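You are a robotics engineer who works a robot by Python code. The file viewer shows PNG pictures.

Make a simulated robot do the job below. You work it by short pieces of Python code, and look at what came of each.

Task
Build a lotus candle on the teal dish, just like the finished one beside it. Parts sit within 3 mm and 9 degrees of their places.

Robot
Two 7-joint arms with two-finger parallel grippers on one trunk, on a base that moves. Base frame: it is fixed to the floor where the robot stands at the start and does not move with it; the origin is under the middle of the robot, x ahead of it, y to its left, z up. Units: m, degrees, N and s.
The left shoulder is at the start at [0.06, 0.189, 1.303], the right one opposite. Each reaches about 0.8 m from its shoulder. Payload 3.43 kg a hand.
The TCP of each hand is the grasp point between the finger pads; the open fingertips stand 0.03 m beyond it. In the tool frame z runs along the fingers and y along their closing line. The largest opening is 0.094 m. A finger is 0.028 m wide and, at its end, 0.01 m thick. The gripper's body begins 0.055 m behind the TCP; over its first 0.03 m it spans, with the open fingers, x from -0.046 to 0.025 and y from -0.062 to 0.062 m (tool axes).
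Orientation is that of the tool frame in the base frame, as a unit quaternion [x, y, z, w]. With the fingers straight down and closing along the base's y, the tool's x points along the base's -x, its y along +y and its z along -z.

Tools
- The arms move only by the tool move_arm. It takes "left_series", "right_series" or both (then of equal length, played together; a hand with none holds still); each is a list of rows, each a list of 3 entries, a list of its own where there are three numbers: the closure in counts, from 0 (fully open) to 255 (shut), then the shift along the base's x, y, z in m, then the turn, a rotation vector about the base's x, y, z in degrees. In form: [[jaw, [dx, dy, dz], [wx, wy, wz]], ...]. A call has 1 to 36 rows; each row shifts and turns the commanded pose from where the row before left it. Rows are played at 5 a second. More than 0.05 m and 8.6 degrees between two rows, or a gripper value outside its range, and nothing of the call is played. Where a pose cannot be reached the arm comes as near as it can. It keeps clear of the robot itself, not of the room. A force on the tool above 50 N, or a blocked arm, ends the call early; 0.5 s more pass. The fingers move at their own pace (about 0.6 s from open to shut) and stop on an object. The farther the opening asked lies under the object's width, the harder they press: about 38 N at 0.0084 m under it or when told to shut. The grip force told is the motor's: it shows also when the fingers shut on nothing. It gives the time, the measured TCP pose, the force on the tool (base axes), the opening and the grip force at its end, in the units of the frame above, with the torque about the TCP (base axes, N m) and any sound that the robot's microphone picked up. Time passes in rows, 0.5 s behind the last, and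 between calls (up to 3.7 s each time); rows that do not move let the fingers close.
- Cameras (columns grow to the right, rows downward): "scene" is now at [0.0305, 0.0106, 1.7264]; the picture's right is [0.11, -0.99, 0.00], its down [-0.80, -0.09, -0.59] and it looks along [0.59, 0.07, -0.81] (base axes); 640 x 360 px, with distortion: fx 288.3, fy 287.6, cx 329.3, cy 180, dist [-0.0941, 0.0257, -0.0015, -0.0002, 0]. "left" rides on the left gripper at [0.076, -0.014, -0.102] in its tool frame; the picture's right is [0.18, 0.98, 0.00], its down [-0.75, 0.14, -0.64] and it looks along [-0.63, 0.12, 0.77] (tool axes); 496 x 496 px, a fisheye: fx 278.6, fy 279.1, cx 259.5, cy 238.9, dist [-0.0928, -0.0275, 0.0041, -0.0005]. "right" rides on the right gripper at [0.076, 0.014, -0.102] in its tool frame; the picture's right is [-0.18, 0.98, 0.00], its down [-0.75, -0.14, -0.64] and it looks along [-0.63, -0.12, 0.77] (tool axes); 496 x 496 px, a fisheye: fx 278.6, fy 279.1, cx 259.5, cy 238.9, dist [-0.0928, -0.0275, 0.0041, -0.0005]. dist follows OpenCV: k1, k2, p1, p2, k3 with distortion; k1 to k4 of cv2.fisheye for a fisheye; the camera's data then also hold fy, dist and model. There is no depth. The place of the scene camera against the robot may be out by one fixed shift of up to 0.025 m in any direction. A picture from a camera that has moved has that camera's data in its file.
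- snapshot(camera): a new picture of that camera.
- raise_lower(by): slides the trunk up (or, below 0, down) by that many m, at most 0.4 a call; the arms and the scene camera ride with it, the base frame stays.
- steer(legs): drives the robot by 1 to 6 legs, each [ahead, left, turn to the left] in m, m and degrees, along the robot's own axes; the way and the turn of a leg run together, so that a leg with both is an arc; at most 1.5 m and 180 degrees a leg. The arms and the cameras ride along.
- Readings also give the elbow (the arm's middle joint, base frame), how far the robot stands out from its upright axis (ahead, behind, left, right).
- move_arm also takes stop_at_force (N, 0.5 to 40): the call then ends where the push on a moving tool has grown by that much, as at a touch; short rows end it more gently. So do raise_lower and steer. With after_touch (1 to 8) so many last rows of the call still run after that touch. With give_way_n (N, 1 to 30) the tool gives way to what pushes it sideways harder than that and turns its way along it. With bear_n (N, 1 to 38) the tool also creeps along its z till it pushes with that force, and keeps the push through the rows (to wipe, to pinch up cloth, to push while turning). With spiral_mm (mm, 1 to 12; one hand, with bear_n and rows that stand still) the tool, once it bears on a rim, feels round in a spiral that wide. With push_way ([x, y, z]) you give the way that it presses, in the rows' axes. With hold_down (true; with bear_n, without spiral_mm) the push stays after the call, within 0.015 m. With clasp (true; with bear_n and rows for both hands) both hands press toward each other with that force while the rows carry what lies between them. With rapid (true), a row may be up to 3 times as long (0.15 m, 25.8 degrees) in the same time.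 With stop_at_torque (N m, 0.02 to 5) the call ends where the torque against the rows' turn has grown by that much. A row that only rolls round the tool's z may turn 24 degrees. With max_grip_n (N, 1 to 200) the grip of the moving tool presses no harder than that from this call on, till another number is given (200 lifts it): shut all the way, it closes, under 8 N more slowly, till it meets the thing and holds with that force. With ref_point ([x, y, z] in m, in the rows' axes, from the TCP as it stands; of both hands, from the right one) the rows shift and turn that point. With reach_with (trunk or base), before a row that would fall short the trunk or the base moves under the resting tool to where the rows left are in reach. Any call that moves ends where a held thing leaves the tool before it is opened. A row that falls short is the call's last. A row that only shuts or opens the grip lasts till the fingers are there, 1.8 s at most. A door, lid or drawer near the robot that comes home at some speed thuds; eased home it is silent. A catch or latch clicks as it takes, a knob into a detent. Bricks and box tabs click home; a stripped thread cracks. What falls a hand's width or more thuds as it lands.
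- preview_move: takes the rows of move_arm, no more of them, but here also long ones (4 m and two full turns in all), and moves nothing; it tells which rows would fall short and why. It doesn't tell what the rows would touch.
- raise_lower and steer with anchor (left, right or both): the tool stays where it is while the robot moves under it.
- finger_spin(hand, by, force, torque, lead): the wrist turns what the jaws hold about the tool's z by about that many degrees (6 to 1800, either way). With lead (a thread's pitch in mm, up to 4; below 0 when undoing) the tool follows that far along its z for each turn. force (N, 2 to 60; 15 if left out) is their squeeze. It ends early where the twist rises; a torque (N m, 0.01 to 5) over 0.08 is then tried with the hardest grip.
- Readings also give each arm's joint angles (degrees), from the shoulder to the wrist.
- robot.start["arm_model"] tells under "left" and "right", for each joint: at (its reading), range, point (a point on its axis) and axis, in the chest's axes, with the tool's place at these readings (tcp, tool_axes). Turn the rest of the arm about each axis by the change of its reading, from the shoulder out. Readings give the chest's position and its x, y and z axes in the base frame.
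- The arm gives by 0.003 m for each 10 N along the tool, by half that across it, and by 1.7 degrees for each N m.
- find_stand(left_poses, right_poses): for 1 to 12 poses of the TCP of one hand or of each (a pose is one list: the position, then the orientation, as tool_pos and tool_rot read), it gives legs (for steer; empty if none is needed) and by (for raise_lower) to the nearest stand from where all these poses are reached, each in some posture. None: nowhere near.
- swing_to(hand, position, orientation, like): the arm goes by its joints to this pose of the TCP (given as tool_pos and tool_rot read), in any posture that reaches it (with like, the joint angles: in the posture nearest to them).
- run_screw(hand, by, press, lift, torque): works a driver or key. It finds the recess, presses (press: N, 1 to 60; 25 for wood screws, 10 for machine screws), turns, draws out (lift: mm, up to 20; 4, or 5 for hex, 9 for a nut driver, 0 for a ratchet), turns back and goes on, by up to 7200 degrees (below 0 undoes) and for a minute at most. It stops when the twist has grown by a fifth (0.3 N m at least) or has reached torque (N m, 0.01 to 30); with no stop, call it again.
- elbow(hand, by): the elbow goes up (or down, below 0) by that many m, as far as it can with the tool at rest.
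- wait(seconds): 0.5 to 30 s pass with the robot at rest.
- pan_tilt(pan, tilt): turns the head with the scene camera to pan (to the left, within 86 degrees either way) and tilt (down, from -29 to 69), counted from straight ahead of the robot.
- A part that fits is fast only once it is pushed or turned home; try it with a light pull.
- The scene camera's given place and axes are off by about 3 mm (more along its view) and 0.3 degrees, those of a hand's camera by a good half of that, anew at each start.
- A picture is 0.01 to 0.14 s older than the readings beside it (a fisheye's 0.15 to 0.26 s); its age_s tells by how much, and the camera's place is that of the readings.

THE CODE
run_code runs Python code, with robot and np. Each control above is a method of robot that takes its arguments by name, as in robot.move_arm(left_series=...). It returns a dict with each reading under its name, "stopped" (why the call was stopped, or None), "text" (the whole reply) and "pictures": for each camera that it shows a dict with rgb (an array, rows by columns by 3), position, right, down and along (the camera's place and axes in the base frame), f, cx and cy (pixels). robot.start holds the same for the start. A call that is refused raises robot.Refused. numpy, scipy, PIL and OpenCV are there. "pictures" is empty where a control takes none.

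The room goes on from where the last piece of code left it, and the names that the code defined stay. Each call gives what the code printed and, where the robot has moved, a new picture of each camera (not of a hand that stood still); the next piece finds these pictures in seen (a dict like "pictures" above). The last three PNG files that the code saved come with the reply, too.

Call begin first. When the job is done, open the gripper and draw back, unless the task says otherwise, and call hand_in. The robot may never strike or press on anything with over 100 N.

Request:
begin()

```text
The code runs in /workdir/runs/start0.
clock: 0.0
left_tool_pos: [0.5214, 0.2617, 1.0712]
left_tool_rot: [0.0, 1.0, 0.0, 0.0]
left_contact_force: [-0.5, -0.4, -0.1]
left_wrist_torque: [0.02, 0.02, 0.02]
left_grip_width: 0.0937
left_grip_force: 0.1
left_joint angles: [9.0, 50.1, 4.0, 87.7, 0.0, 38.1, -9.0]
left_elbow: [0.3292, 0.2291, 1.4713]
right_tool_pos: [0.3276, -0.126, 1.1437]
right_tool_rot: [-0.001, 1.0, 0.0, 0.0]
right_contact_force: [0.7, 1.1, 0.1]
right_wrist_torque: [-0.05, 0.01, 0.02]
right_grip_width: 0.094
right_grip_force: 0.1
right_joint angles: [-13.2, 8.6, 20.2, 127.4, 0.0, 23.8, 13.3]
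right_elbow: [0.186, -0.1608, 1.5848]
trunk travel left (down, up): [-0.875, 0.115]
robot x, y, heading: [-0.0004, -0.0005, -0.0]
stands out: [0.569, 0.23, 0.324, 0.267]
chest position: [0.0033, 0.0001, 1.3017]
chest axes: [[1.0, 0.0, -0.0017], [0.0, 1.0, -0.0004], [0.0017, 0.0004, 1.0]]
head pan, tilt: [6.4, 53.8]
at 0 s; pictures: scene, right, left
```

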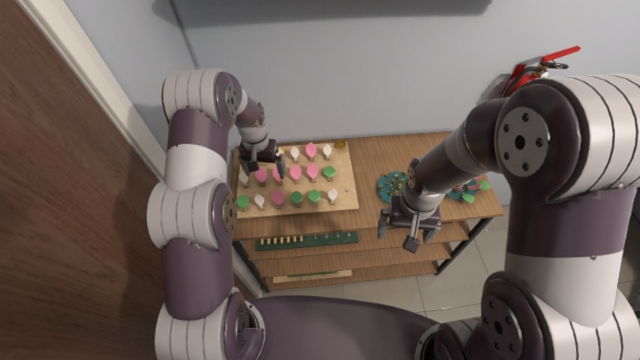

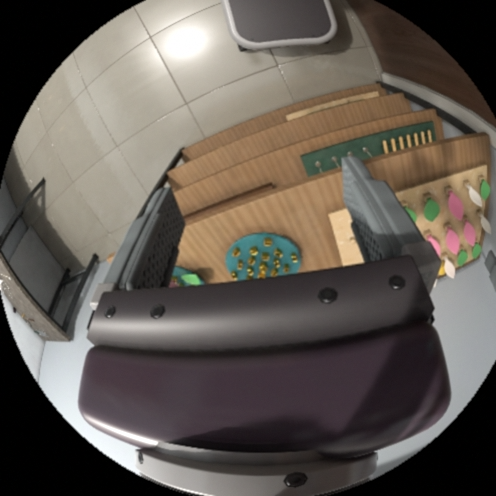

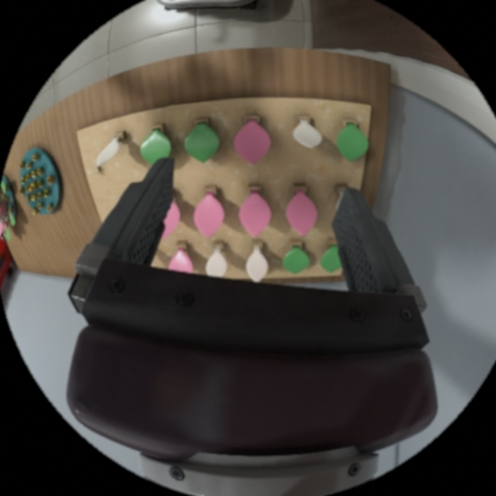

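```python
import os, cv2, json
from PIL import Image
print(os.getcwd())
s=robot.start
for k,v in s.items():
    if k!='pictures': print(k, v if k!='text' else '')
for k,p in s['pictures'].items():
    print(k,{a:(b if a!='rgb' else b.shape) for a,b in p.items()})
def save(img,name,scale=1,box=None):
    im=Image.fromarray(img)
    if box is not None: im=im.crop(box)
    if scale!=1: im=im.resize((int(im.width*scale),int(im.height*scale)),Image.BICUBIC)
    im.save(name)
save(s['pictures']['scene']['rgb'],'a.png',4,(215,110,520,300))
save(s['pictures']['left']['rgb'],'b.png',3,(0,60,420,320))
save(s['pictures']['right']['rgb'],'c.png',3,(130,60,496,320))
print([m for m in dir(robot) if not m.startswith('_')])
```

```text
/workdir/runs/start0
stopped None
text 
clock 0.0
left_tool_pos [0.5214, 0.2617, 1.0712]
left_tool_rot [0.0, 1.0, 0.0, 0.0]
left_contact_force [-0.5, -0.4, -0.1]
left_wrist_torque [0.02, 0.02, 0.02]
left_grip_width 0.0937
left_grip_force 0.1
left_joint angles [9.0, 50.1, 4.0, 87.7, 0.0, 38.1, -9.0]
left_elbow [0.3292, 0.2291, 1.4713]
right_tool_pos [0.3276, -0.126, 1.1437]
right_tool_rot [-0.001, 1.0, 0.0, 0.0]
right_contact_force [0.7, 1.1, 0.1]
right_wrist_torque [-0.05, 0.01, 0.02]
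right_grip_width 0.094
right_grip_force 0.1
right_joint angles [-13.2, 8.6, 20.2, 127.4, 0.0, 23.8, 13.3]
right_elbow [0.186, -0.1608, 1.5848]
trunk travel left (down, up) [-0.875, 0.115]
robot x, y, heading [-0.0004, -0.0005, -0.0]
stands out [0.569, 0.23, 0.324, 0.267]
chest position [0.0033, 0.0001, 1.3017]
chest axes [[1.0, 0.0, -0.0017], [0.0, 1.0, -0.0004], [0.0017, 0.0004, 1.0]]
head pan, tilt [6.4, 53.8]
arm_model {'left': {'at': [8.96, 50.13, 4.02, 87.75, 0.0, 38.06, -8.96], 'range': [[-129.0, 129.0], [-18.0, 155.0], [-26.0, 95.0], [2.0, 147.0], [-164.0, 164.0], [-115.0, 55.0], [-172.0, 172.0]], 'point': [[0.0579, 0.1883, -0.0994], [0.0577, 0.1883, 0.0006], [0.1779, 0.2072, 0.1026], [0.325, 0.2304, 0.1677], [0.4048, 0.243, 0.1211], [0.5171, 0.2607, -0.0234], [0.5173, 0.2607, -0.0934]], 'axis': [[-0.0017, -0.0004, 1.0], [-0.1557, 0.9878, 0.0001], [-0.1557, 0.9878, 0.0001], [-0.1557, 0.9878, 0.0001], [-0.6109, -0.0964, 0.7858], [-0.1557, 0.9878, 0.0001], [-0.0025, -0.0005, 1.0]], 'slides': [False, False, False, False, False, False, False], 'tcp': [0.5176, 0.2608, -0.2284], 'tool_axes': [[-1.0, 0.0001, -0.0025], [0.0001, 1.0, 0.0005], [0.0025, 0.0005, -1.0]]}, 'right': {'at': [-13.25, 8.57, 20.19, 127.37, -0.03, 23.84, 13.27], 'range': [[-129.0, 129.0], [-18.0, 155.0], [-26.0, 95.0], [2.0, 147.0], [-164.0, 164.0], [-115.0, 55.0], [-172.0, 172.0]], 'point': [[0.0579, -0.1893, -0.0996], [0.0577, -0.1894, 0.0004], [0.0805, -0.184, 0.1575], [0.1842, -0.1596, 0.2801], [0.2493, -0.1443, 0.2152], [0.322, -0.1271, 0.0471], [0.3222, -0.1271, -0.0229]], 'axis': [[0.0017, 0.0004, -1.0], [-0.2292, 0.9734, 0.0], [-0.2292, 0.9734, 0.0], [-0.2292, 0.9734, 0.0], [0.3955, 0.0931, -0.9137], [-0.2296, 0.9733, -0.0002], [0.0024, 0.0004, -1.0]], 'slides': [False, False, False, False, False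, False, False], 'tcp': [0.3225, -0.127, -0.1579], 'tool_axes': [[-1.0, -0.0001, -0.0024], [-0.0001, 1.0, 0.0004], [0.0024, 0.0004, -1.0]]}}
scene {'position': array([0.0305, 0.0106, 1.7264]), 'right': array([ 1.115e-01, -9.938e-01,  2.000e-04]), 'down': array([-0.8029, -0.0902, -0.5893]), 'along': array([ 0.5856,  0.0655, -0.8079]), 'f': 288.3, 'cx': 329.3, 'cy': 180.0, 'fy': 287.6, 'dist': array([-0.0941,  0.0257, -0.0015, -0.0002,  0.    ]), 'model': 'radial', 'age_s': 0.015, 'rgb': (360, 640, 3)}
right {'position': array([ 0.2505, -0.1128,  1.2475]), 'right': array([ 1.832e-01,  9.831e-01, -3.000e-04]), 'down': array([ 0.7547, -0.1405,  0.6409]), 'along': array([ 0.6299, -0.1176, -0.7676]), 'f': 278.6, 'cx': 259.5, 'cy': 238.9, 'fy': 279.1, 'dist': array([-0.0928, -0.0275,  0.0041, -0.0005]), 'model': 'fisheye', 'age_s': 0.218, 'rgb': (496, 496, 3)}
left {'position': array([0.4461, 0.2492, 1.1731]), 'right': array([-0.184 ,  0.9829,  0.0011]), 'down': array([0.7545, 0.1406, 0.6411]), 'along': array([ 0.63  ,  0.1188, -0.7675]), 'f': 278.6, 'cx': 259.5, 'cy': 238.9, 'fy': 279.1, 'dist': array([-0.0928, -0.0275,  0.0041, -0.0005]), 'model': 'fisheye', 'age_s': 0.218, 'rgb': (496, 496, 3)}
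['Refused', 'start']
at 0 s; pictures: a.png, b.png, c.png
```

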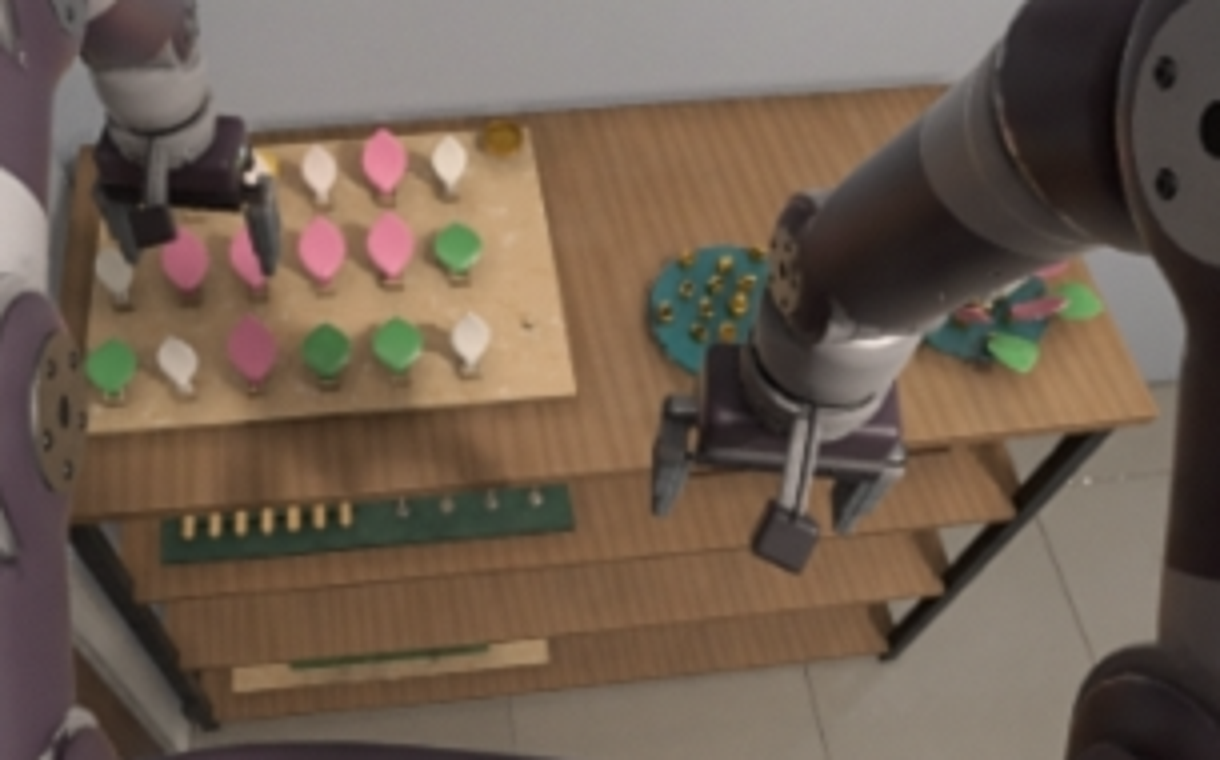

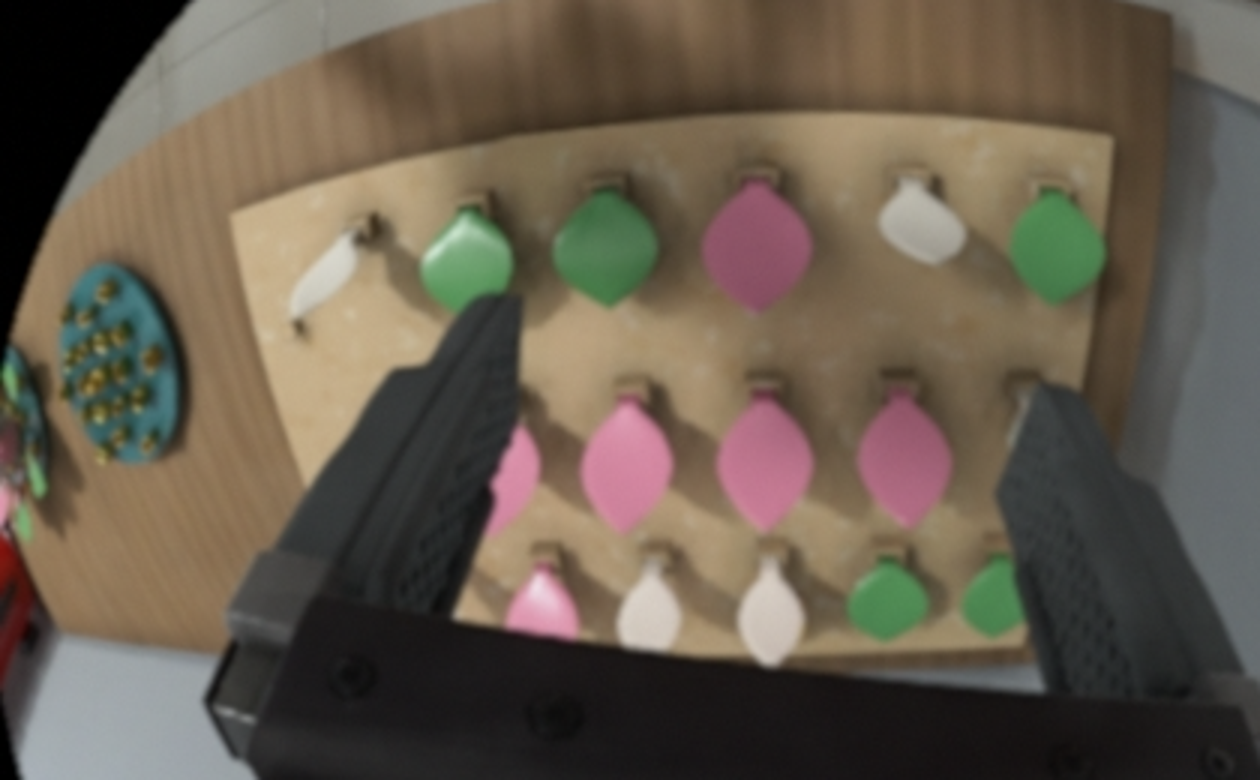

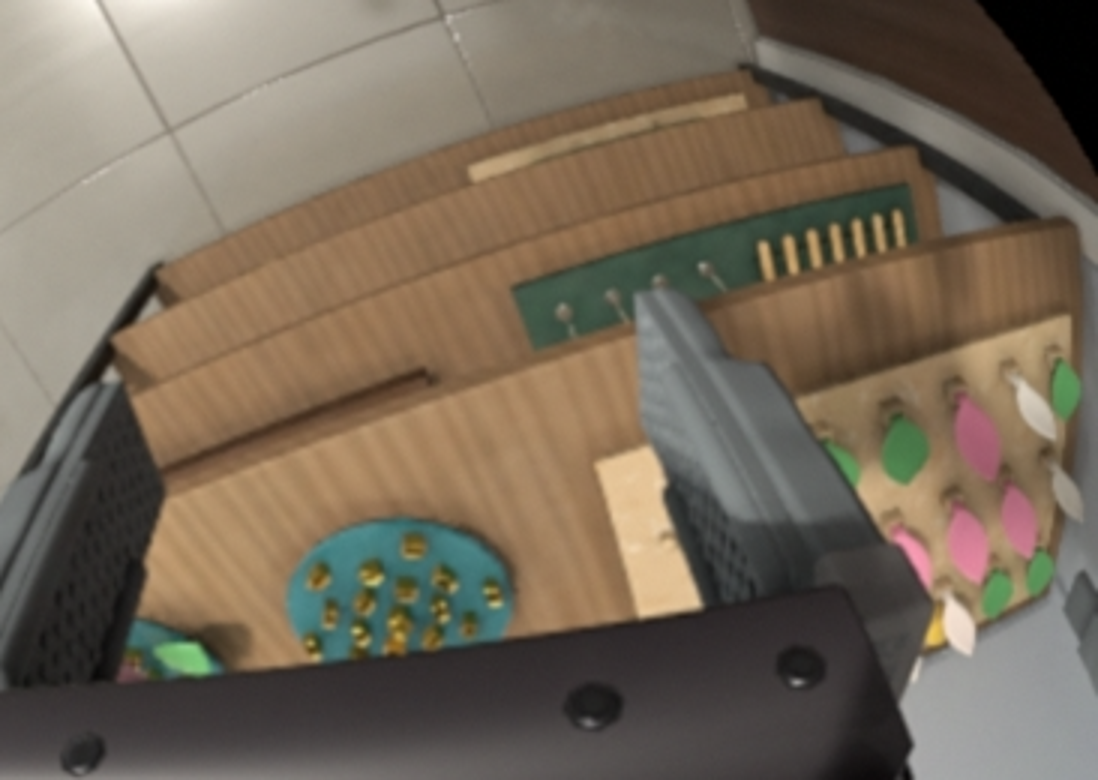

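```python
from scipy.spatial.transform import Rotation as Rot
from scipy.optimize import least_squares
import pickle
def camR(p):
    R=np.array([p['right'],p['down'],p['along']],float).T
    U,_,Vt=np.linalg.svd(R); return U@Vt
def proj(p,X):
    X=np.atleast_2d(np.asarray(X,float))
    Y=(X-p['position'])@camR(p)
    d=p['dist']
    if p['model']=='fisheye':
        r=np.hypot(Y[:,0],Y[:,1])+1e-12
        th=np.arctan2(r,Y[:,2])
        td=th*(1+d[0]*th**2+d[1]*th**4+d[2]*th**6+d[3]*th**8)
        u=Y[:,0]/r*td; v=Y[:,1]/r*td
    else:
        x=Y[:,0]/Y[:,2]; y=Y[:,1]/Y[:,2]; r2=x*x+y*y
        k=1+d[0]*r2+d[1]*r2**2+d[4]*r2**3
        u=x*k+2*d[2]*x*y+d[3]*(r2+2*x*x); v=y*k+d[2]*(r2+2*y*y)+2*d[3]*x*y
    return np.stack([u*p['f']+p['cx'],v*p['fy']+p['cy']],1)
def ray(p,uv):
    uv=np.atleast_2d(np.asarray(uv,float))
    a=(uv[:,0]-p['cx'])/p['f']; b=(uv[:,1]-p['cy'])/p['fy']; d=p['dist']
    if p['model']=='fisheye':
        td=np.hypot(a,b)+1e-12; th=td.copy()
        for i in range(20):
            f=th*(1+d[0]*th**2+d[1]*th**4+d[2]*th**6+d[3]*th**8)-td
            df=1+3*d[0]*th**2+5*d[1]*th**4+7*d[2]*th**6+9*d[3]*th**8
            th=np.clip(th-f/np.maximum(df,0.05),0,1.6)
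        Y=np.stack([np.sin(th)*a/td,np.sin(th)*b/td,np.cos(th)],1)
    else:
        x=a.copy();y=b.copy()
        for i in range(30):
            r2=x*x+y*y;k=1+d[0]*r2+d[1]*r2**2+d[4]*r2**3
            x=(a-2*d[2]*x*y-d[3]*(r2+2*x*x))/k; y=(b-d[2]*(r2+2*y*y)-2*d[3]*x*y)/k
        Y=np.stack([x,y,np.ones_like(x)],1); Y/=np.linalg.norm(Y,axis=1)[:,None]
    return Y@camR(p).T
def onz(p,uv,z):
    r=ray(p,uv); t=(z-p['position'][2])/r[:,2]
    return p['position']+r*t[:,None]
def tri(obs):
    A=np.zeros((3,3));b=np.zeros(3)
    for p,uv in obs:
        r=ray(p,uv)[0]; M=np.eye(3)-np.outer(r,r); A+=M; b+=M@p['position']
    X=np.linalg.solve(A,b)
    return X,[np.round(proj(p,X)[0]-uv,1) for p,uv in obs]
np.set_printoptions(precision=4,suppress=True,linewidth=160)
P0=s['pictures']
S,L,R_=P0['scene'],P0['left'],P0['right']
print('board corner near right',tri([(S,(215+575/4,110+394/4)),(L,(231/3,60+213/3)),(R_,(130+595/3,60+462/3))]))
print('board corner near left',tri([(S,(215+85/4,110+433/4)),(L,(1113/3,60+136/3)),(R_,(130+1070/3,60+314/3))]))
print('dish',tri([(S,(215+725/4,110+310/4)),(L,(118/3,60+365/3)),(R_,(130+400/3,60+600/3))]))
for z in [0.86,0.88]:
    print(z,onz(S,[(215+x/4,110+y/4) for x,y in [(1155,415),(72,520),(80,148),(940,85),(725,310),(1000,300),(500,137),(575,394),(525,127)]],z))
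```

```text
board corner near right (array([ 0.5751, -0.0359,  0.8076]), [array([-0.4,  0.9]), array([-0.6,  1.2]), array([-0.3,  0.7])])
board corner near left (array([0.4742, 0.3998, 0.8269]), [array([-1.9,  0.6]), array([-3.8, -2.4]), array([0.1, 2.1])])
dish (array([ 0.6866, -0.1821,  0.7992]), [array([0.7, 1.9]), array([0.1, 1.3]), array([1.4, 1.8])])
0.86 [[ 0.5794 -0.5493  0.86  ]
 [ 0.3812  0.3666  0.86  ]
 [ 0.7821  0.4843  0.86  ]
 [ 0.977  -0.41    0.86  ]
 [ 0.6519 -0.1671  0.86  ]
 [ 0.6917 -0.4274  0.86  ]
 [ 0.8439  0.0576  0.86  ]
 [ 0.5477 -0.0346  0.86  ]
 [ 0.8609  0.0332  0.86  ]]
0.88 [[ 0.5667 -0.5364  0.88  ]
 [ 0.3731  0.3584  0.88  ]
 [ 0.7647  0.4734  0.88  ]
 [ 0.9552 -0.4003  0.88  ]
 [ 0.6375 -0.163   0.88  ]
 [ 0.6765 -0.4173  0.88  ]
 [ 0.8251  0.0565  0.88  ]
 [ 0.5358 -0.0335  0.88  ]
 [ 0.8417  0.0327  0.88  ]]
at 0 s; pictures: none, as the robot has not moved
```

```python
ST={'last':s}
JAW={'left':0,'right':0}
def upd(r):
    if 'left_tool_pos' in r or 'right_tool_pos' in r:
        d=dict(ST['last']); d.update(r); ST['last']=d
    return r
def pose(h):
    r=ST['last']; return np.array(r[h+'_tool_pos'],float),Rot.from_quat(r[h+'_tool_rot'])
def mkrows(p0,R0,p1,R1,jaw,step=0.03,astep=6,nmin=1):
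    dp=np.asarray(p1,float)-p0; w=np.degrees((R1*R0.inv()).as_rotvec())
    n=max(nmin,int(np.ceil(np.linalg.norm(dp)/step)),int(np.ceil(np.linalg.norm(w)/astep)))
    return [[int(jaw),[float(x) for x in dp/n],[float(x) for x in w/n]] for i in range(n)]
def brief(r,h):
    p=np.array(r[h+'_tool_pos']); 
    print(h,'t',r.get('clock'),'pos',p,'rot',r[h+'_tool_rot'],'F',r[h+'_contact_force'],'T',r[h+'_wrist_torque'],'w',r[h+'_grip_width'],'gf',r[h+'_grip_force'],'stop',r['stopped'])
def go(h,p1=None,R1=None,jaw=None,step=0.03,astep=6,nmin=1,quiet=False,**kw):
    p0,R0=pose(h)
    if p1 is None: p1=p0
    if R1 is None: R1=R0
    if jaw is not None: JAW[h]=jaw
    rows=mkrows(p0,R0,p1,R1,JAW[h],step,astep,nmin)
    while rows:
        r=upd(robot.move_arm(**{h+'_series':rows[:36]},**kw)); rows=rows[36:]
        if r['stopped']: break
    if not quiet: brief(r,h)
    return r
def prev(h,p1,R1):
    p0,R0=pose(h)
    r=robot.preview_move(**{h+'_series':mkrows(p0,R0,p1,R1,JAW[h],0.045,8)[:36]}); print(r['text']); return r
DOWN=Rot.from_quat([0,1,0,0])
def Rz(a): return Rot.from_euler('z',a,degrees=True)
def Ry(a): return Rot.from_euler('y',a,degrees=True)
def Rx(a): return Rot.from_euler('x',a,degrees=True)
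prev('right',[0.55,-0.5,1.05],Ry(-25)*DOWN)
```

```text
every row is in reach
at 0 s; pictures: scene
```

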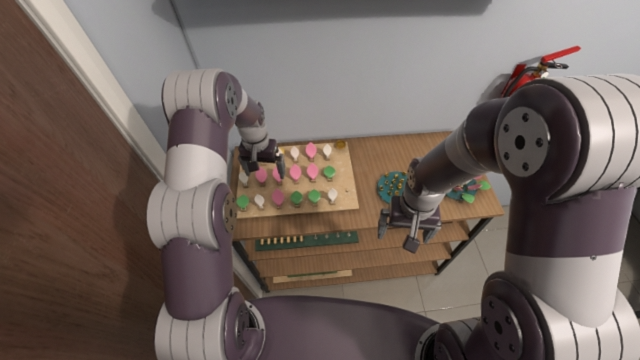

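```python
r=go('right',[0.60,-0.5,1.03],Ry(-25)*DOWN)
print(r['text'])
PICS={}
PICS['r1']=r['pictures']['right']; PICS['s1']=r['pictures']['scene']
save(PICS['r1']['rgb'],'a.png',3,(100,40,440,300))
save(PICS['s1']['rgb'],'b.png',4,(215,110,520,300))
```

```text
right t 4.3 pos [ 0.5981 -0.5006  1.0303] rot [0.002, 0.977, 0.001, 0.215] F [-0.7, 0.2, 0.3] T [-0.01, 0.0, 0.01] w 0.094 gf 0.0 stop None
clock: 4.3
left_tool_pos: [0.522, 0.2602, 1.0713]
left_tool_rot: [0.0, 1.0, 0.0, 0.0]
left_contact_force: [-0.3, -0.1, -0.6]
left_wrist_torque: [-0.01, 0.03, 0.01]
left_grip_width: 0.0937
left_grip_force: 0.0
left_joint angles: [9.0, 50.0, 4.1, 87.9, 0.0, 38.0, -9.0]
left_elbow: [0.3277, 0.2321, 1.4688]
right_tool_pos: [0.5981, -0.5006, 1.0303]
right_tool_rot: [0.002, 0.977, 0.001, 0.215]
right_contact_force: [-0.7, 0.2, 0.3]
right_wrist_torque: [-0.01, 0.0, 0.01]
right_grip_width: 0.094
right_grip_force: 0.0
right_joint angles: [34.8, 69.7, 8.8, 49.3, 25.7, 34.0, -53.7]
right_elbow: [0.3184, -0.3644, 1.3563]
right joints allow a turn about the tool's z of: [220.0, -120.0]
trunk travel left (down, up): [-0.875, 0.115]
robot x, y, heading: [-0.0004, -0.0005, -0.0]
stands out: [0.624, 0.23, 0.322, 0.563]
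chest position: [0.0036, -0.0014, 1.3026]
chest axes: [[1.0, 0.0, -0.0026], [0.0, 1.0, 0.0009], [0.0026, -0.0009, 1.0]]
head pan, tilt: [6.4, 53.8]
Traceback (most recent call last):
  File "code4", line 4, in <module>
    PICS['r1']=r['pictures']['right']; PICS['s1']=r['pictures']['scene']
               ~~~~~~~~~~~~~^^^^^^^^^
KeyError: 'right'
at 4 s; pictures: scene, right
```

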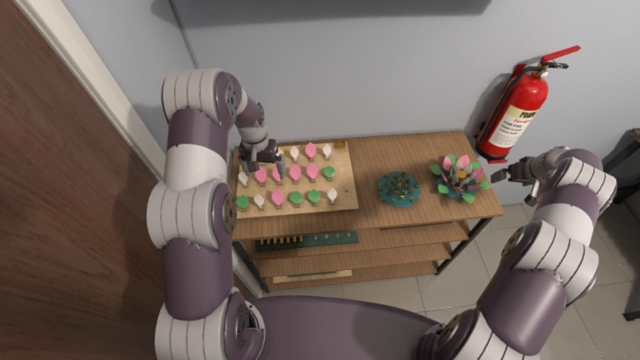

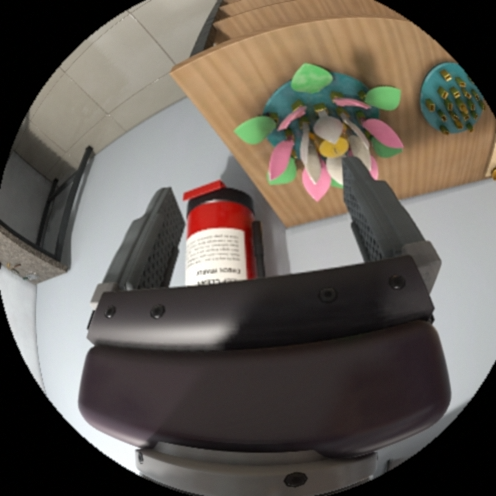

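```python
PICS={}
PICS['r1']=seen['right']; PICS['s1']=seen['scene']
save(PICS['r1']['rgb'],'a.png',5,(220,40,496,220))
save(PICS['s1']['rgb'],'b.png',8,(360,130,510,230))
save(PICS['s1']['rgb'],'c.png',8,(225,130,375,260))
def snap(c):
    r=robot.snapshot(camera=c); upd(r); return r['pictures'][c]
r=robot.snapshot(camera='right'); print(r.keys(), r['text'])
```

```text
dict_keys(['stopped', 'text', 'taken', 'pictures']) taken
at 4 s; pictures: a.png, b.png, c.png
```

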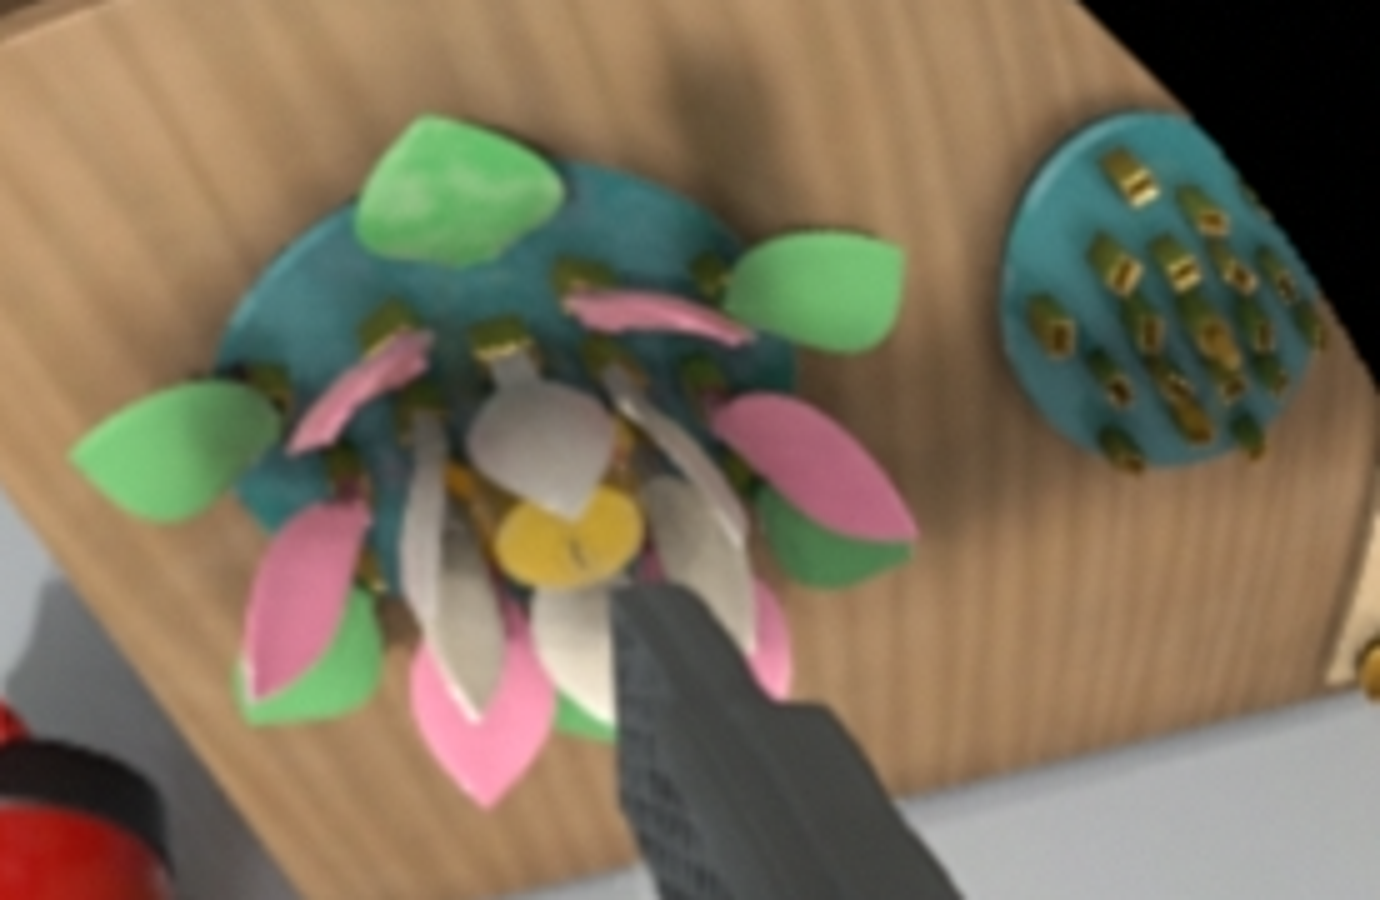

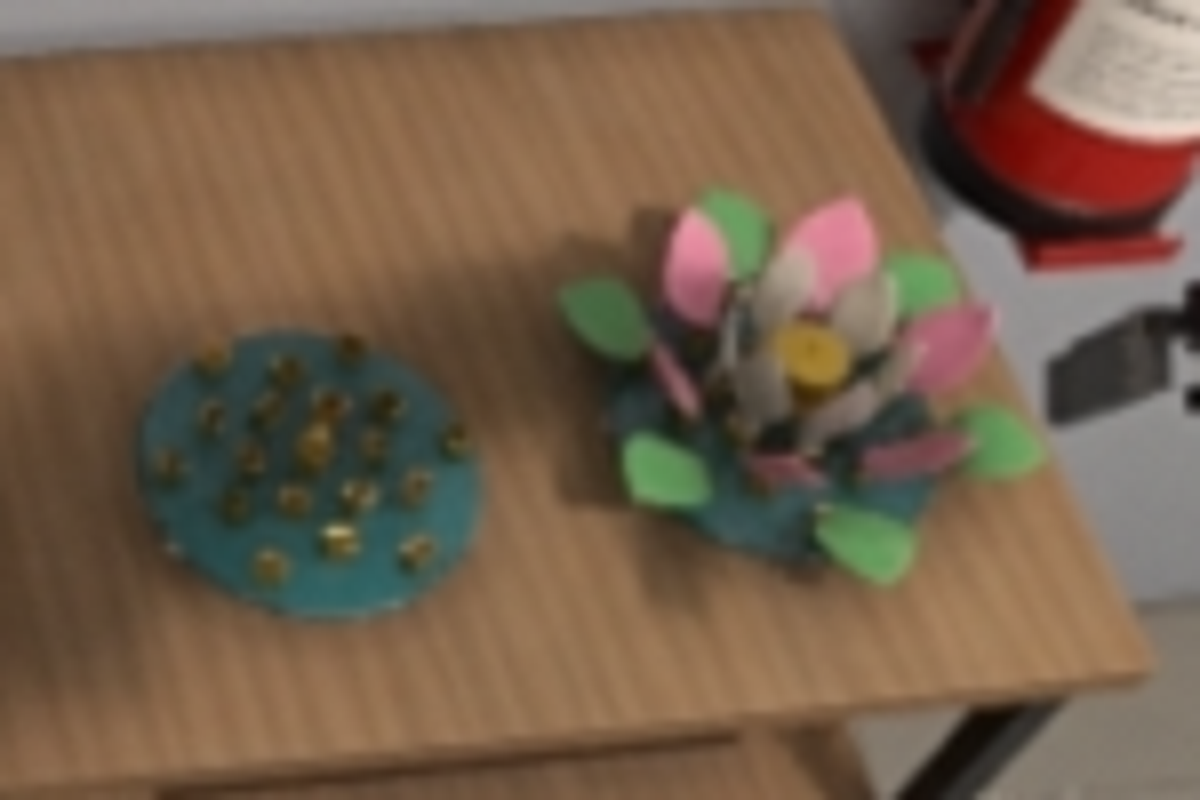

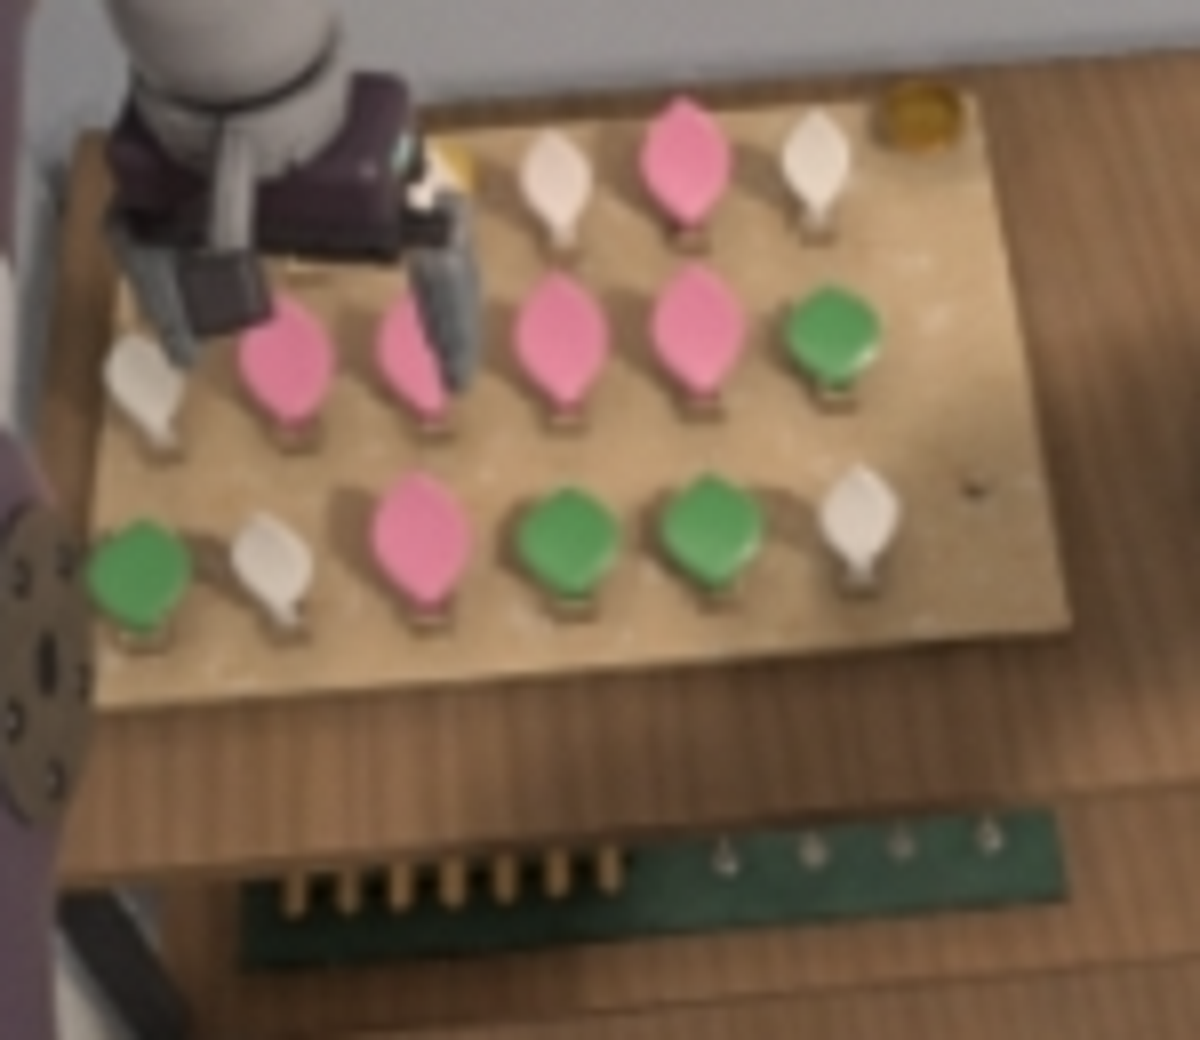

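```python
S=PICS['s1']
print(tri([(S,(503,214.5)),(PICS['r1'],(170,72))]))
print(tri([(S,(464,131)),(PICS['r1'],(286,227))]))
print('candle',tri([(S,(360+813/8,130+352/8)),(PICS['r1'],(220+570/5,40+540/5))]))
for z in [0.1,0.2,0.3]: print(z,onz(P0['right'],[(245,48),(285,46),(328,40),(335,20),(228,20)],z))
r=go('right',[0.40,-0.35,1.10],DOWN)
r=upd(robot.pan_tilt(pan=0,tilt=60))
print(r['text'])
```

```text
(array([ 0.6235, -0.5965,  0.7824]), [array([0.2, 0.3]), array([0.8, 0.5])])
(array([ 1.0406, -0.5   ,  0.8073]), [array([-0.5,  0.4]), array([-0.6,  1.1])])
candle (array([ 0.7363, -0.4194,  0.8663]), [array([-0.1,  0.3]), array([-0.1,  1.1])])
0.1 [[ 0.2063 -0.1638  0.1   ]
 [ 0.2234 -0.0042  0.1   ]
 [ 0.2015  0.1816  0.1   ]
 [ 0.0861  0.2369  0.1   ]
 [ 0.041  -0.2032  0.1   ]]
0.2 [[ 0.2102 -0.1594  0.2   ]
 [ 0.2257 -0.0136  0.2   ]
 [ 0.2057  0.1559  0.2   ]
 [ 0.1004  0.2064  0.2   ]
 [ 0.0593 -0.1954  0.2   ]]
0.3 [[ 0.214  -0.1549  0.3   ]
 [ 0.2281 -0.0231  0.3   ]
 [ 0.21    0.1303  0.3   ]
 [ 0.1147  0.1759  0.3   ]
 [ 0.0775 -0.1875  0.3   ]]
right t 7.2 pos [ 0.3979 -0.3503  1.1016] rot [0.0, 1.0, 0.0, -0.001] F [-1.1, -0.4, 0.5] T [0.01, 0.0, -0.02] w 0.094 gf 0.1 stop None
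clock: 8.3
left_tool_pos: [0.5204, 0.2627, 1.0721]
left_tool_rot: [0.0, 1.0, 0.0, 0.0]
left_contact_force: [0.0, -0.4, -0.3]
left_wrist_torque: [0.03, -0.02, -0.02]
left_grip_width: 0.0937
left_grip_force: 0.0
left_joint angles: [9.0, 50.1, 4.0, 87.8, 0.0, 38.1, -9.0]
left_elbow: [0.3277, 0.2321, 1.4688]
right_tool_pos: [0.3981, -0.3504, 1.1015]
right_tool_rot: [0.0, 1.0, -0.001, -0.001]
right_contact_force: [0.5, -0.4, -0.3]
right_wrist_torque: [0.01, -0.04, 0.02]
right_grip_width: 0.094
right_grip_force: 0.1
right_joint angles: [25.6, 25.1, 23.8, 101.6, 0.0, 29.4, -25.8]
right_elbow: [0.2485, -0.282, 1.5245]
trunk travel left (down, up): [-0.875, 0.115]
robot x, y, heading: [-0.0004, -0.0005, -0.0]
stands out: [0.569, 0.23, 0.323, 0.413]
chest position: [0.0023, -0.0003, 1.3029]
chest axes: [[1.0, 0.0, -0.002], [0.0, 1.0, 0.0002], [0.002, -0.0002, 1.0]]
head pan, tilt: [0.0, 59.9]
at 8 s; pictures: scene, right
```

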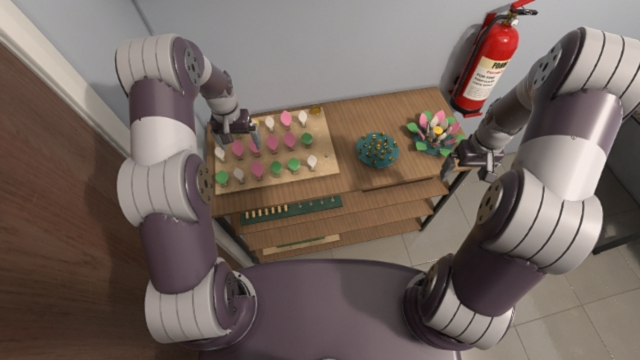

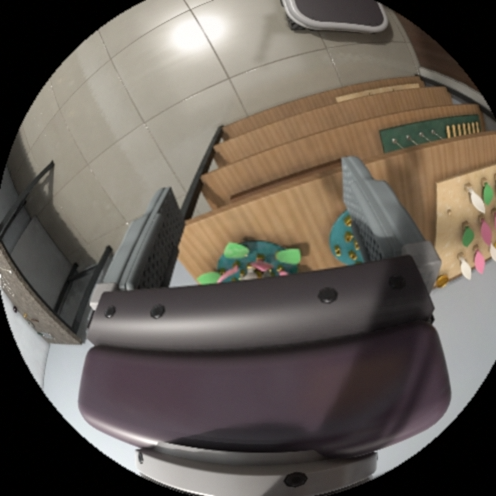

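```python
r=upd(robot.steer(legs=[[0.035,-0.15,0],[0,0,12.5],[0.17,0,0]]))
print(r['text'])
```

```text
clock: 12.2
left_tool_pos: [0.6566, 0.2548, 1.071]
left_tool_rot: [-0.11, 0.994, 0.0, -0.001]
left_contact_force: [-1.1, 0.4, -0.5]
left_wrist_torque: [0.03, -0.03, 0.02]
left_grip_width: 0.0937
left_grip_force: 0.0
left_joint angles: [9.0, 50.0, 4.1, 87.9, 0.0, 38.0, -9.0]
left_elbow: [0.4733, 0.1828, 1.4686]
right_tool_pos: [0.6688, -0.3677, 1.1007]
right_tool_rot: [-0.111, 0.994, -0.001, 0.0]
right_contact_force: [0.1, 0.9, 0.2]
right_wrist_torque: [-0.02, -0.01, 0.0]
right_grip_width: 0.094
right_grip_force: 0.1
right_joint angles: [25.7, 25.0, 23.8, 101.7, 0.0, 29.4, -25.8]
right_elbow: [0.5016, -0.3313, 1.5246]
trunk travel left (down, up): [-0.875, 0.115]
robot x, y, heading: [0.2048, -0.1127, 12.7]
stands out: [0.569, 0.25, 0.323, 0.413]
chest position: [0.2051, -0.1123, 1.3023]
chest axes: [[0.976, 0.2176, -0.0025], [-0.2176, 0.976, 0.0003], [0.0025, 0.0003, 1.0]]
head pan, tilt: [0.0, 59.9]
at 12 s; pictures: scene, right, left
```

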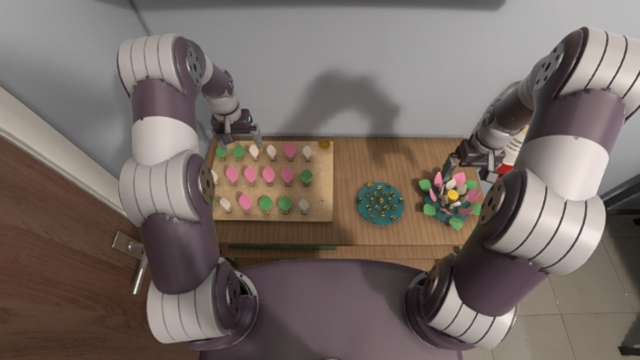

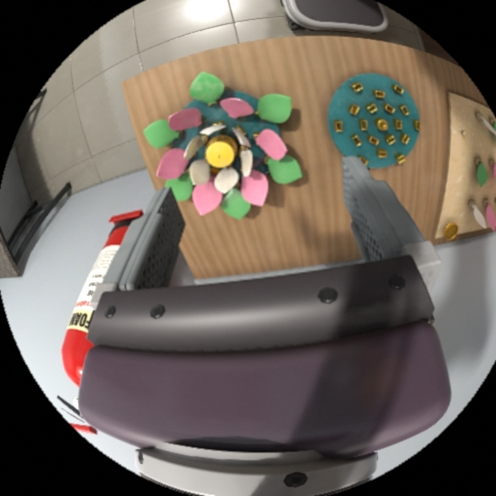

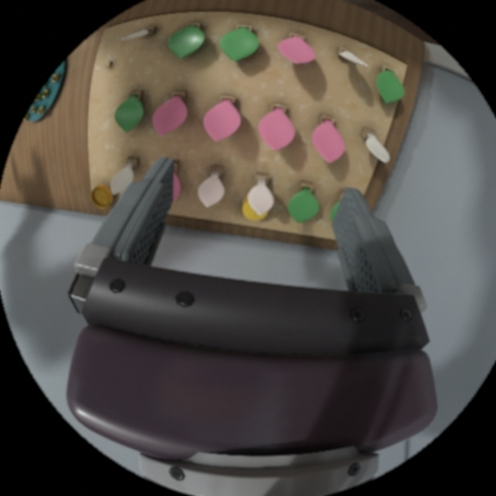

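```python
PICS['r2']=seen['right'];PICS['l2']=seen['left'];PICS['s2']=seen['scene']
HD=12.7
print('dish',tri([(PICS['r2'],(382,126)),(PICS['s2'],(381,201)),(PICS['r1'],(220+1218/5,40+350/5))]))
print('candle',tri([(PICS['r2'],(220,153)),(PICS['s2'],(453,195)),(PICS['r1'],(220+570/5,40+540/5))]))
print('cup',tri([(PICS['r2'],(451,231)),(PICS['s2'],(323.5,145)),(PICS['l2'],(101,196))]))
print('wick',tri([(PICS['s2'],(323,201)),(PICS['l2'],(109.5,63.5)),(P0['left'],(99,169))]))
CAMT={'right':np.array([0.076,0.014,-0.102]),'left':np.array([0.076,-0.014,-0.102])}
def viewpose(h,target,dist,yaw,tilt,off=15):
    # tool yaw about z, tilt forward; target lies 'off' degrees from tool z toward tool -x, as seen from the camera
    R=Rz(yaw)*Ry(-tilt)*DOWN
    sy=-1 if h=='right' else 1
    d=R.apply(np.array([-np.sin(np.radians(off)),sy*0.18*np.sin(np.radians(off)),np.cos(np.radians(off))]))
    cam=np.asarray(target)-d/np.linalg.norm(d)*dist
    return cam-R.apply(CAMT[h]),R
def shot(h,name):
    r=upd(robot.wait(seconds=0.5))
    p=snap(h); p=dict(p); p['tp'],p['tR']=pose(h); p['hand']=h; PICS[name]=p; return p
DC=np.array([0.687,-0.18,0.81])
p,R=viewpose('right',DC,0.2,HD,0,12); print(p)
go('right',[p[0],p[1],1.03],R); go('right',p,R)
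q=shot('right','d0')
def crop(p,X,half,scale,name=None):
    u,v=proj(p,X)[0]; box=(int(u-half),int(v-half),int(u+half),int(v+half))
    im=Image.fromarray(p['rgb']).crop(box).resize((2*half*scale,2*half*scale),Image.BICUBIC)
    if name: im.save(name); print(name,box)
    return im,box
crop(q,DC,130,5,'a.png')
```

```text
dish (array([ 0.6784, -0.1875,  0.8358]), [array([0.4, 1.5]), array([0.3, 0.3]), array([ 0.1, -0.7])])
candle (array([ 0.7322, -0.4188,  0.8686]), [array([-0.5,  2.6]), array([-0. ,  1.1]), array([0.9, 0.2])])
cup (array([0.8666, 0.0594, 0.8316]), [array([-0.2,  1. ]), array([-0.3,  0.7]), array([-0.3,  0.2])])
wick (array([0.6471, 0.0106, 0.8065]), [array([-0.5,  0.8]), array([-0.1,  1.6]), array([-1.2,  0.2])])
[ 0.722  -0.1788  0.9035]
right t 14.7 pos [ 0.7233 -0.1799  1.028 ] rot [-0.111, 0.994, -0.001, 0.0] F [0.6, 0.5, 0.3] T [0.02, 0.02, -0.01] w 0.094 gf 0.0 stop None
right t 16.2 pos [ 0.7205 -0.1782  0.9043] rot [-0.111, 0.994, -0.001, -0.001] F [-0.2, 0.0, -0.3] T [0.02, 0.01, 0.01] w 0.094 gf 0.0 stop None
a.png (130, -22, 390, 237)
at 17 s; pictures: scene, right, a.png
```

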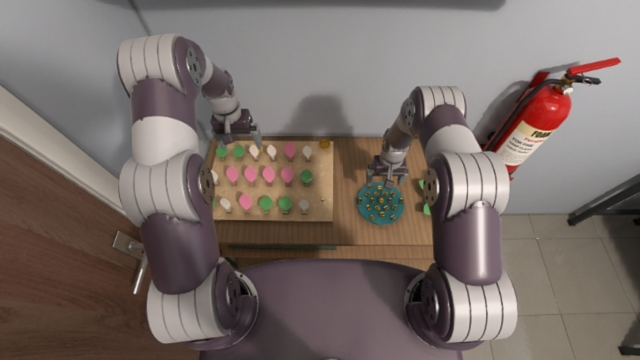

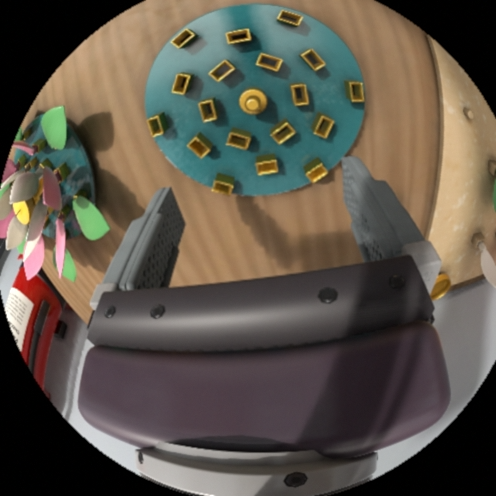

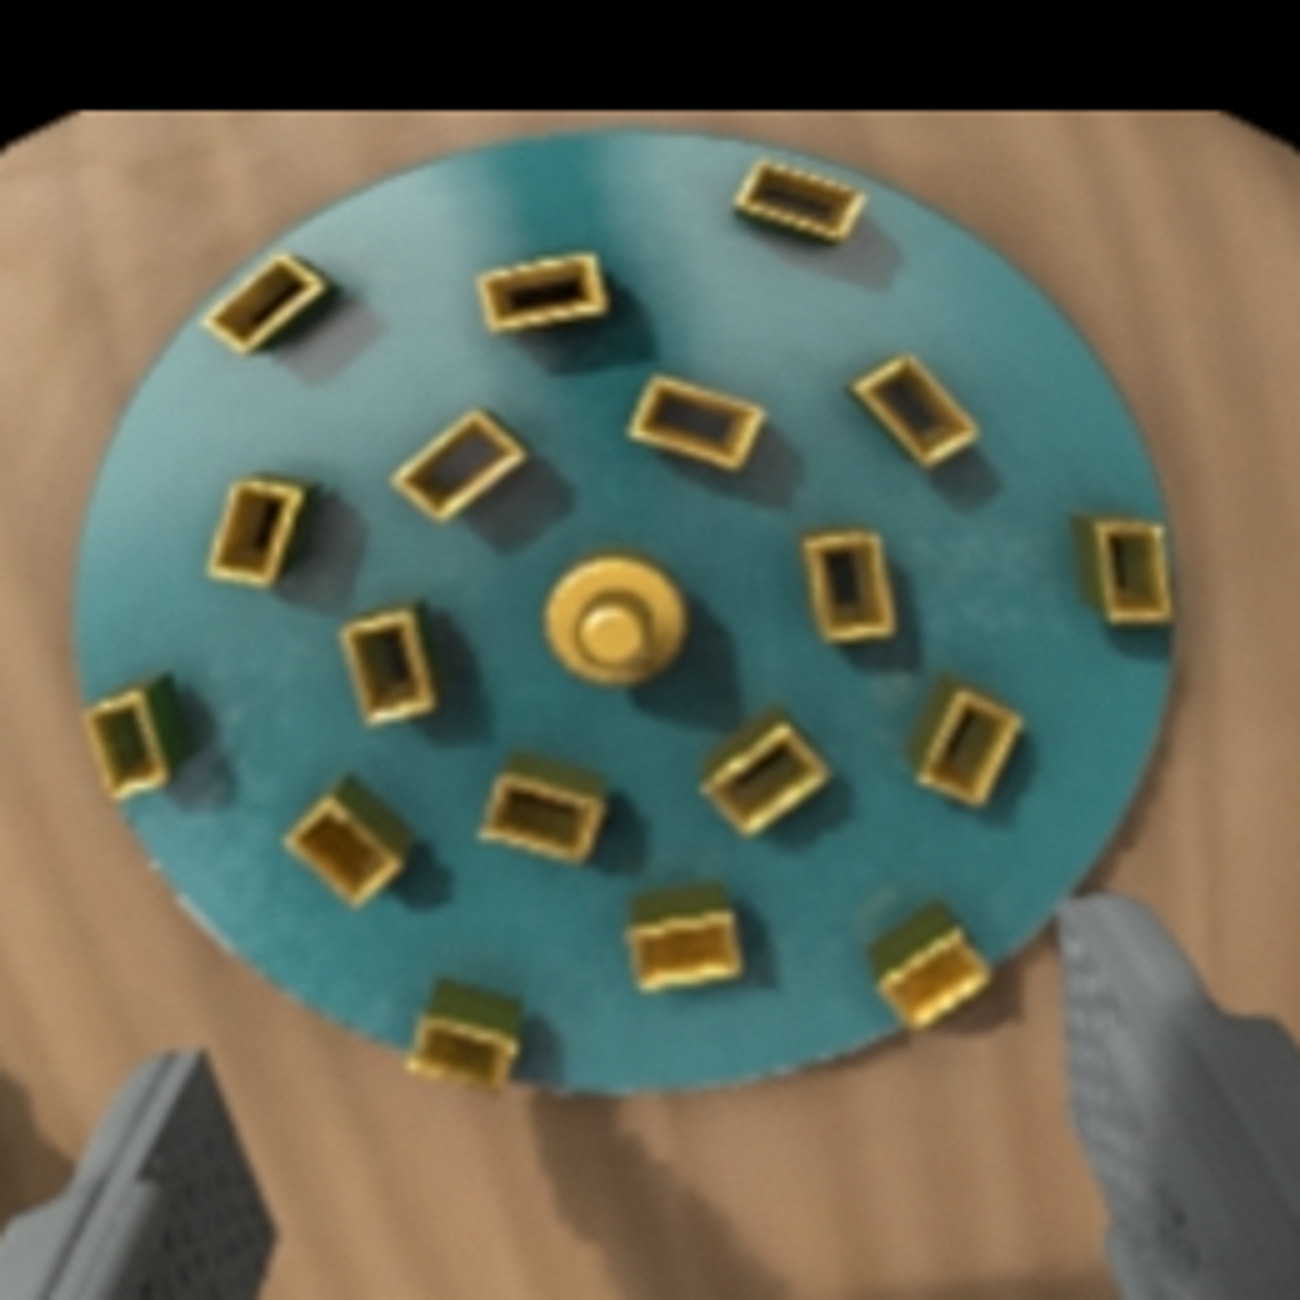

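```python
DC=np.array([0.679,-0.187,0.82])
views=[(HD+45,0,18,0.2),(HD+90,0,18,0.2),(HD+90,20,15,0.21),(HD+30,30,15,0.21),(HD-30,30,15,0.21),(HD-60,0,18,0.2),(HD-110,0,18,0.2),(HD-90,20,15,0.21)]
ims=[]
for i,(yaw,tilt,off,dist) in enumerate(views):
    p,R=viewpose('right',DC,dist,yaw,tilt,off)
    print(p, 'tips z',(p+R.apply([0,0,0.03]))[2])
    r=go('right',p,R,astep=8,nmin=3)
    q=shot('right','d%d'%(i+1)); ims.append(crop(q,DC,120,2)[0])
def sheet(ims,n,name):
    w,h=ims[0].size; m=(len(ims)+n-1)//n
    o=Image.new('RGB',(w*n,h*m))
    for i,im in enumerate(ims): o.paste(im,((i%n)*w,(i//n)*h))
    o.save(name)
sheet(ims,3,'a.png')
```

```text
[ 0.6891 -0.1765  0.9079] tips z 0.8779177345693886
right t 18.4 pos [ 0.69   -0.1767  0.9078] rot [-0.482, 0.876, 0.002, -0.001] F [-0.1, -0.1, 0.1] T [0.01, -0.01, 0.0] w 0.094 gf 0.0 stop None
[ 0.6787 -0.1724  0.9079] tips z 0.8779177345693886
right t 20.5 pos [ 0.6782 -0.1718  0.9084] rot [0.783, -0.623, 0.0, 0.002] F [0.0, 0.5, -0.5] T [0.01, -0.01, -0.01] w 0.094 gf 0.0 stop None
[ 0.6862 -0.1997  0.922 ] tips z 0.8937896603676818
right t 22.8 pos [ 0.6859 -0.2009  0.9221] rot [0.769, -0.616, -0.137, -0.108] F [-0.5, 0.2, -0.7] T [-0.01, 0.0, 0.0] w 0.094 gf 0.0 stop None
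[ 0.6587 -0.2115  0.918 ] tips z 0.8920161894618029
right t 25.8 pos [ 0.6589 -0.2108  0.9184] rot [-0.354, 0.899, 0.094, 0.24] F [0.2, -0.2, -0.3] T [-0.01, 0.0, 0.02] w 0.094 gf 0.0 stop None
[ 0.6477 -0.1817  0.918 ] tips z 0.8920161894618029
right t 27.6 pos [ 0.6565 -0.1978  0.9207] rot [-0.168, 0.952, 0.05, 0.25] F [0.9, -0.5, -0.8] T [-0.02, 0.01, -0.01] w 0.094 gf 0.0 stop None
[ 0.6866 -0.1995  0.9079] tips z 0.8779177345693886
right t 28.9 pos [ 0.6622 -0.199   0.9163] rot [-0.08, 0.972, 0.053, 0.213] F [-0.3, 0.1, 0.1] T [0.01, -0.05, 0.01] w 0.094 gf 0.0 stop None
[ 0.6743 -0.2008  0.9079] tips z 0.8779177345693886
right t 30.0 pos [ 0.6643 -0.2008  0.9178] rot [-0.018, 0.979, 0.058, 0.196] F [-1.1, 1.0, -0.2] T [0.03, 0.0, 0.01] w 0.094 gf 0.0 stop None
[ 0.6718 -0.1743  0.922 ] tips z 0.8937896603676818
right t 31.2 pos [ 0.6668 -0.1999  0.9175] rot [0.014, 0.98, 0.059, 0.19] F [-0.6, 0.7, -0.4] T [0.02, -0.01, 0.05] w 0.094 gf 0.0 stop None
at 32 s; pictures: scene, right, a.png
```

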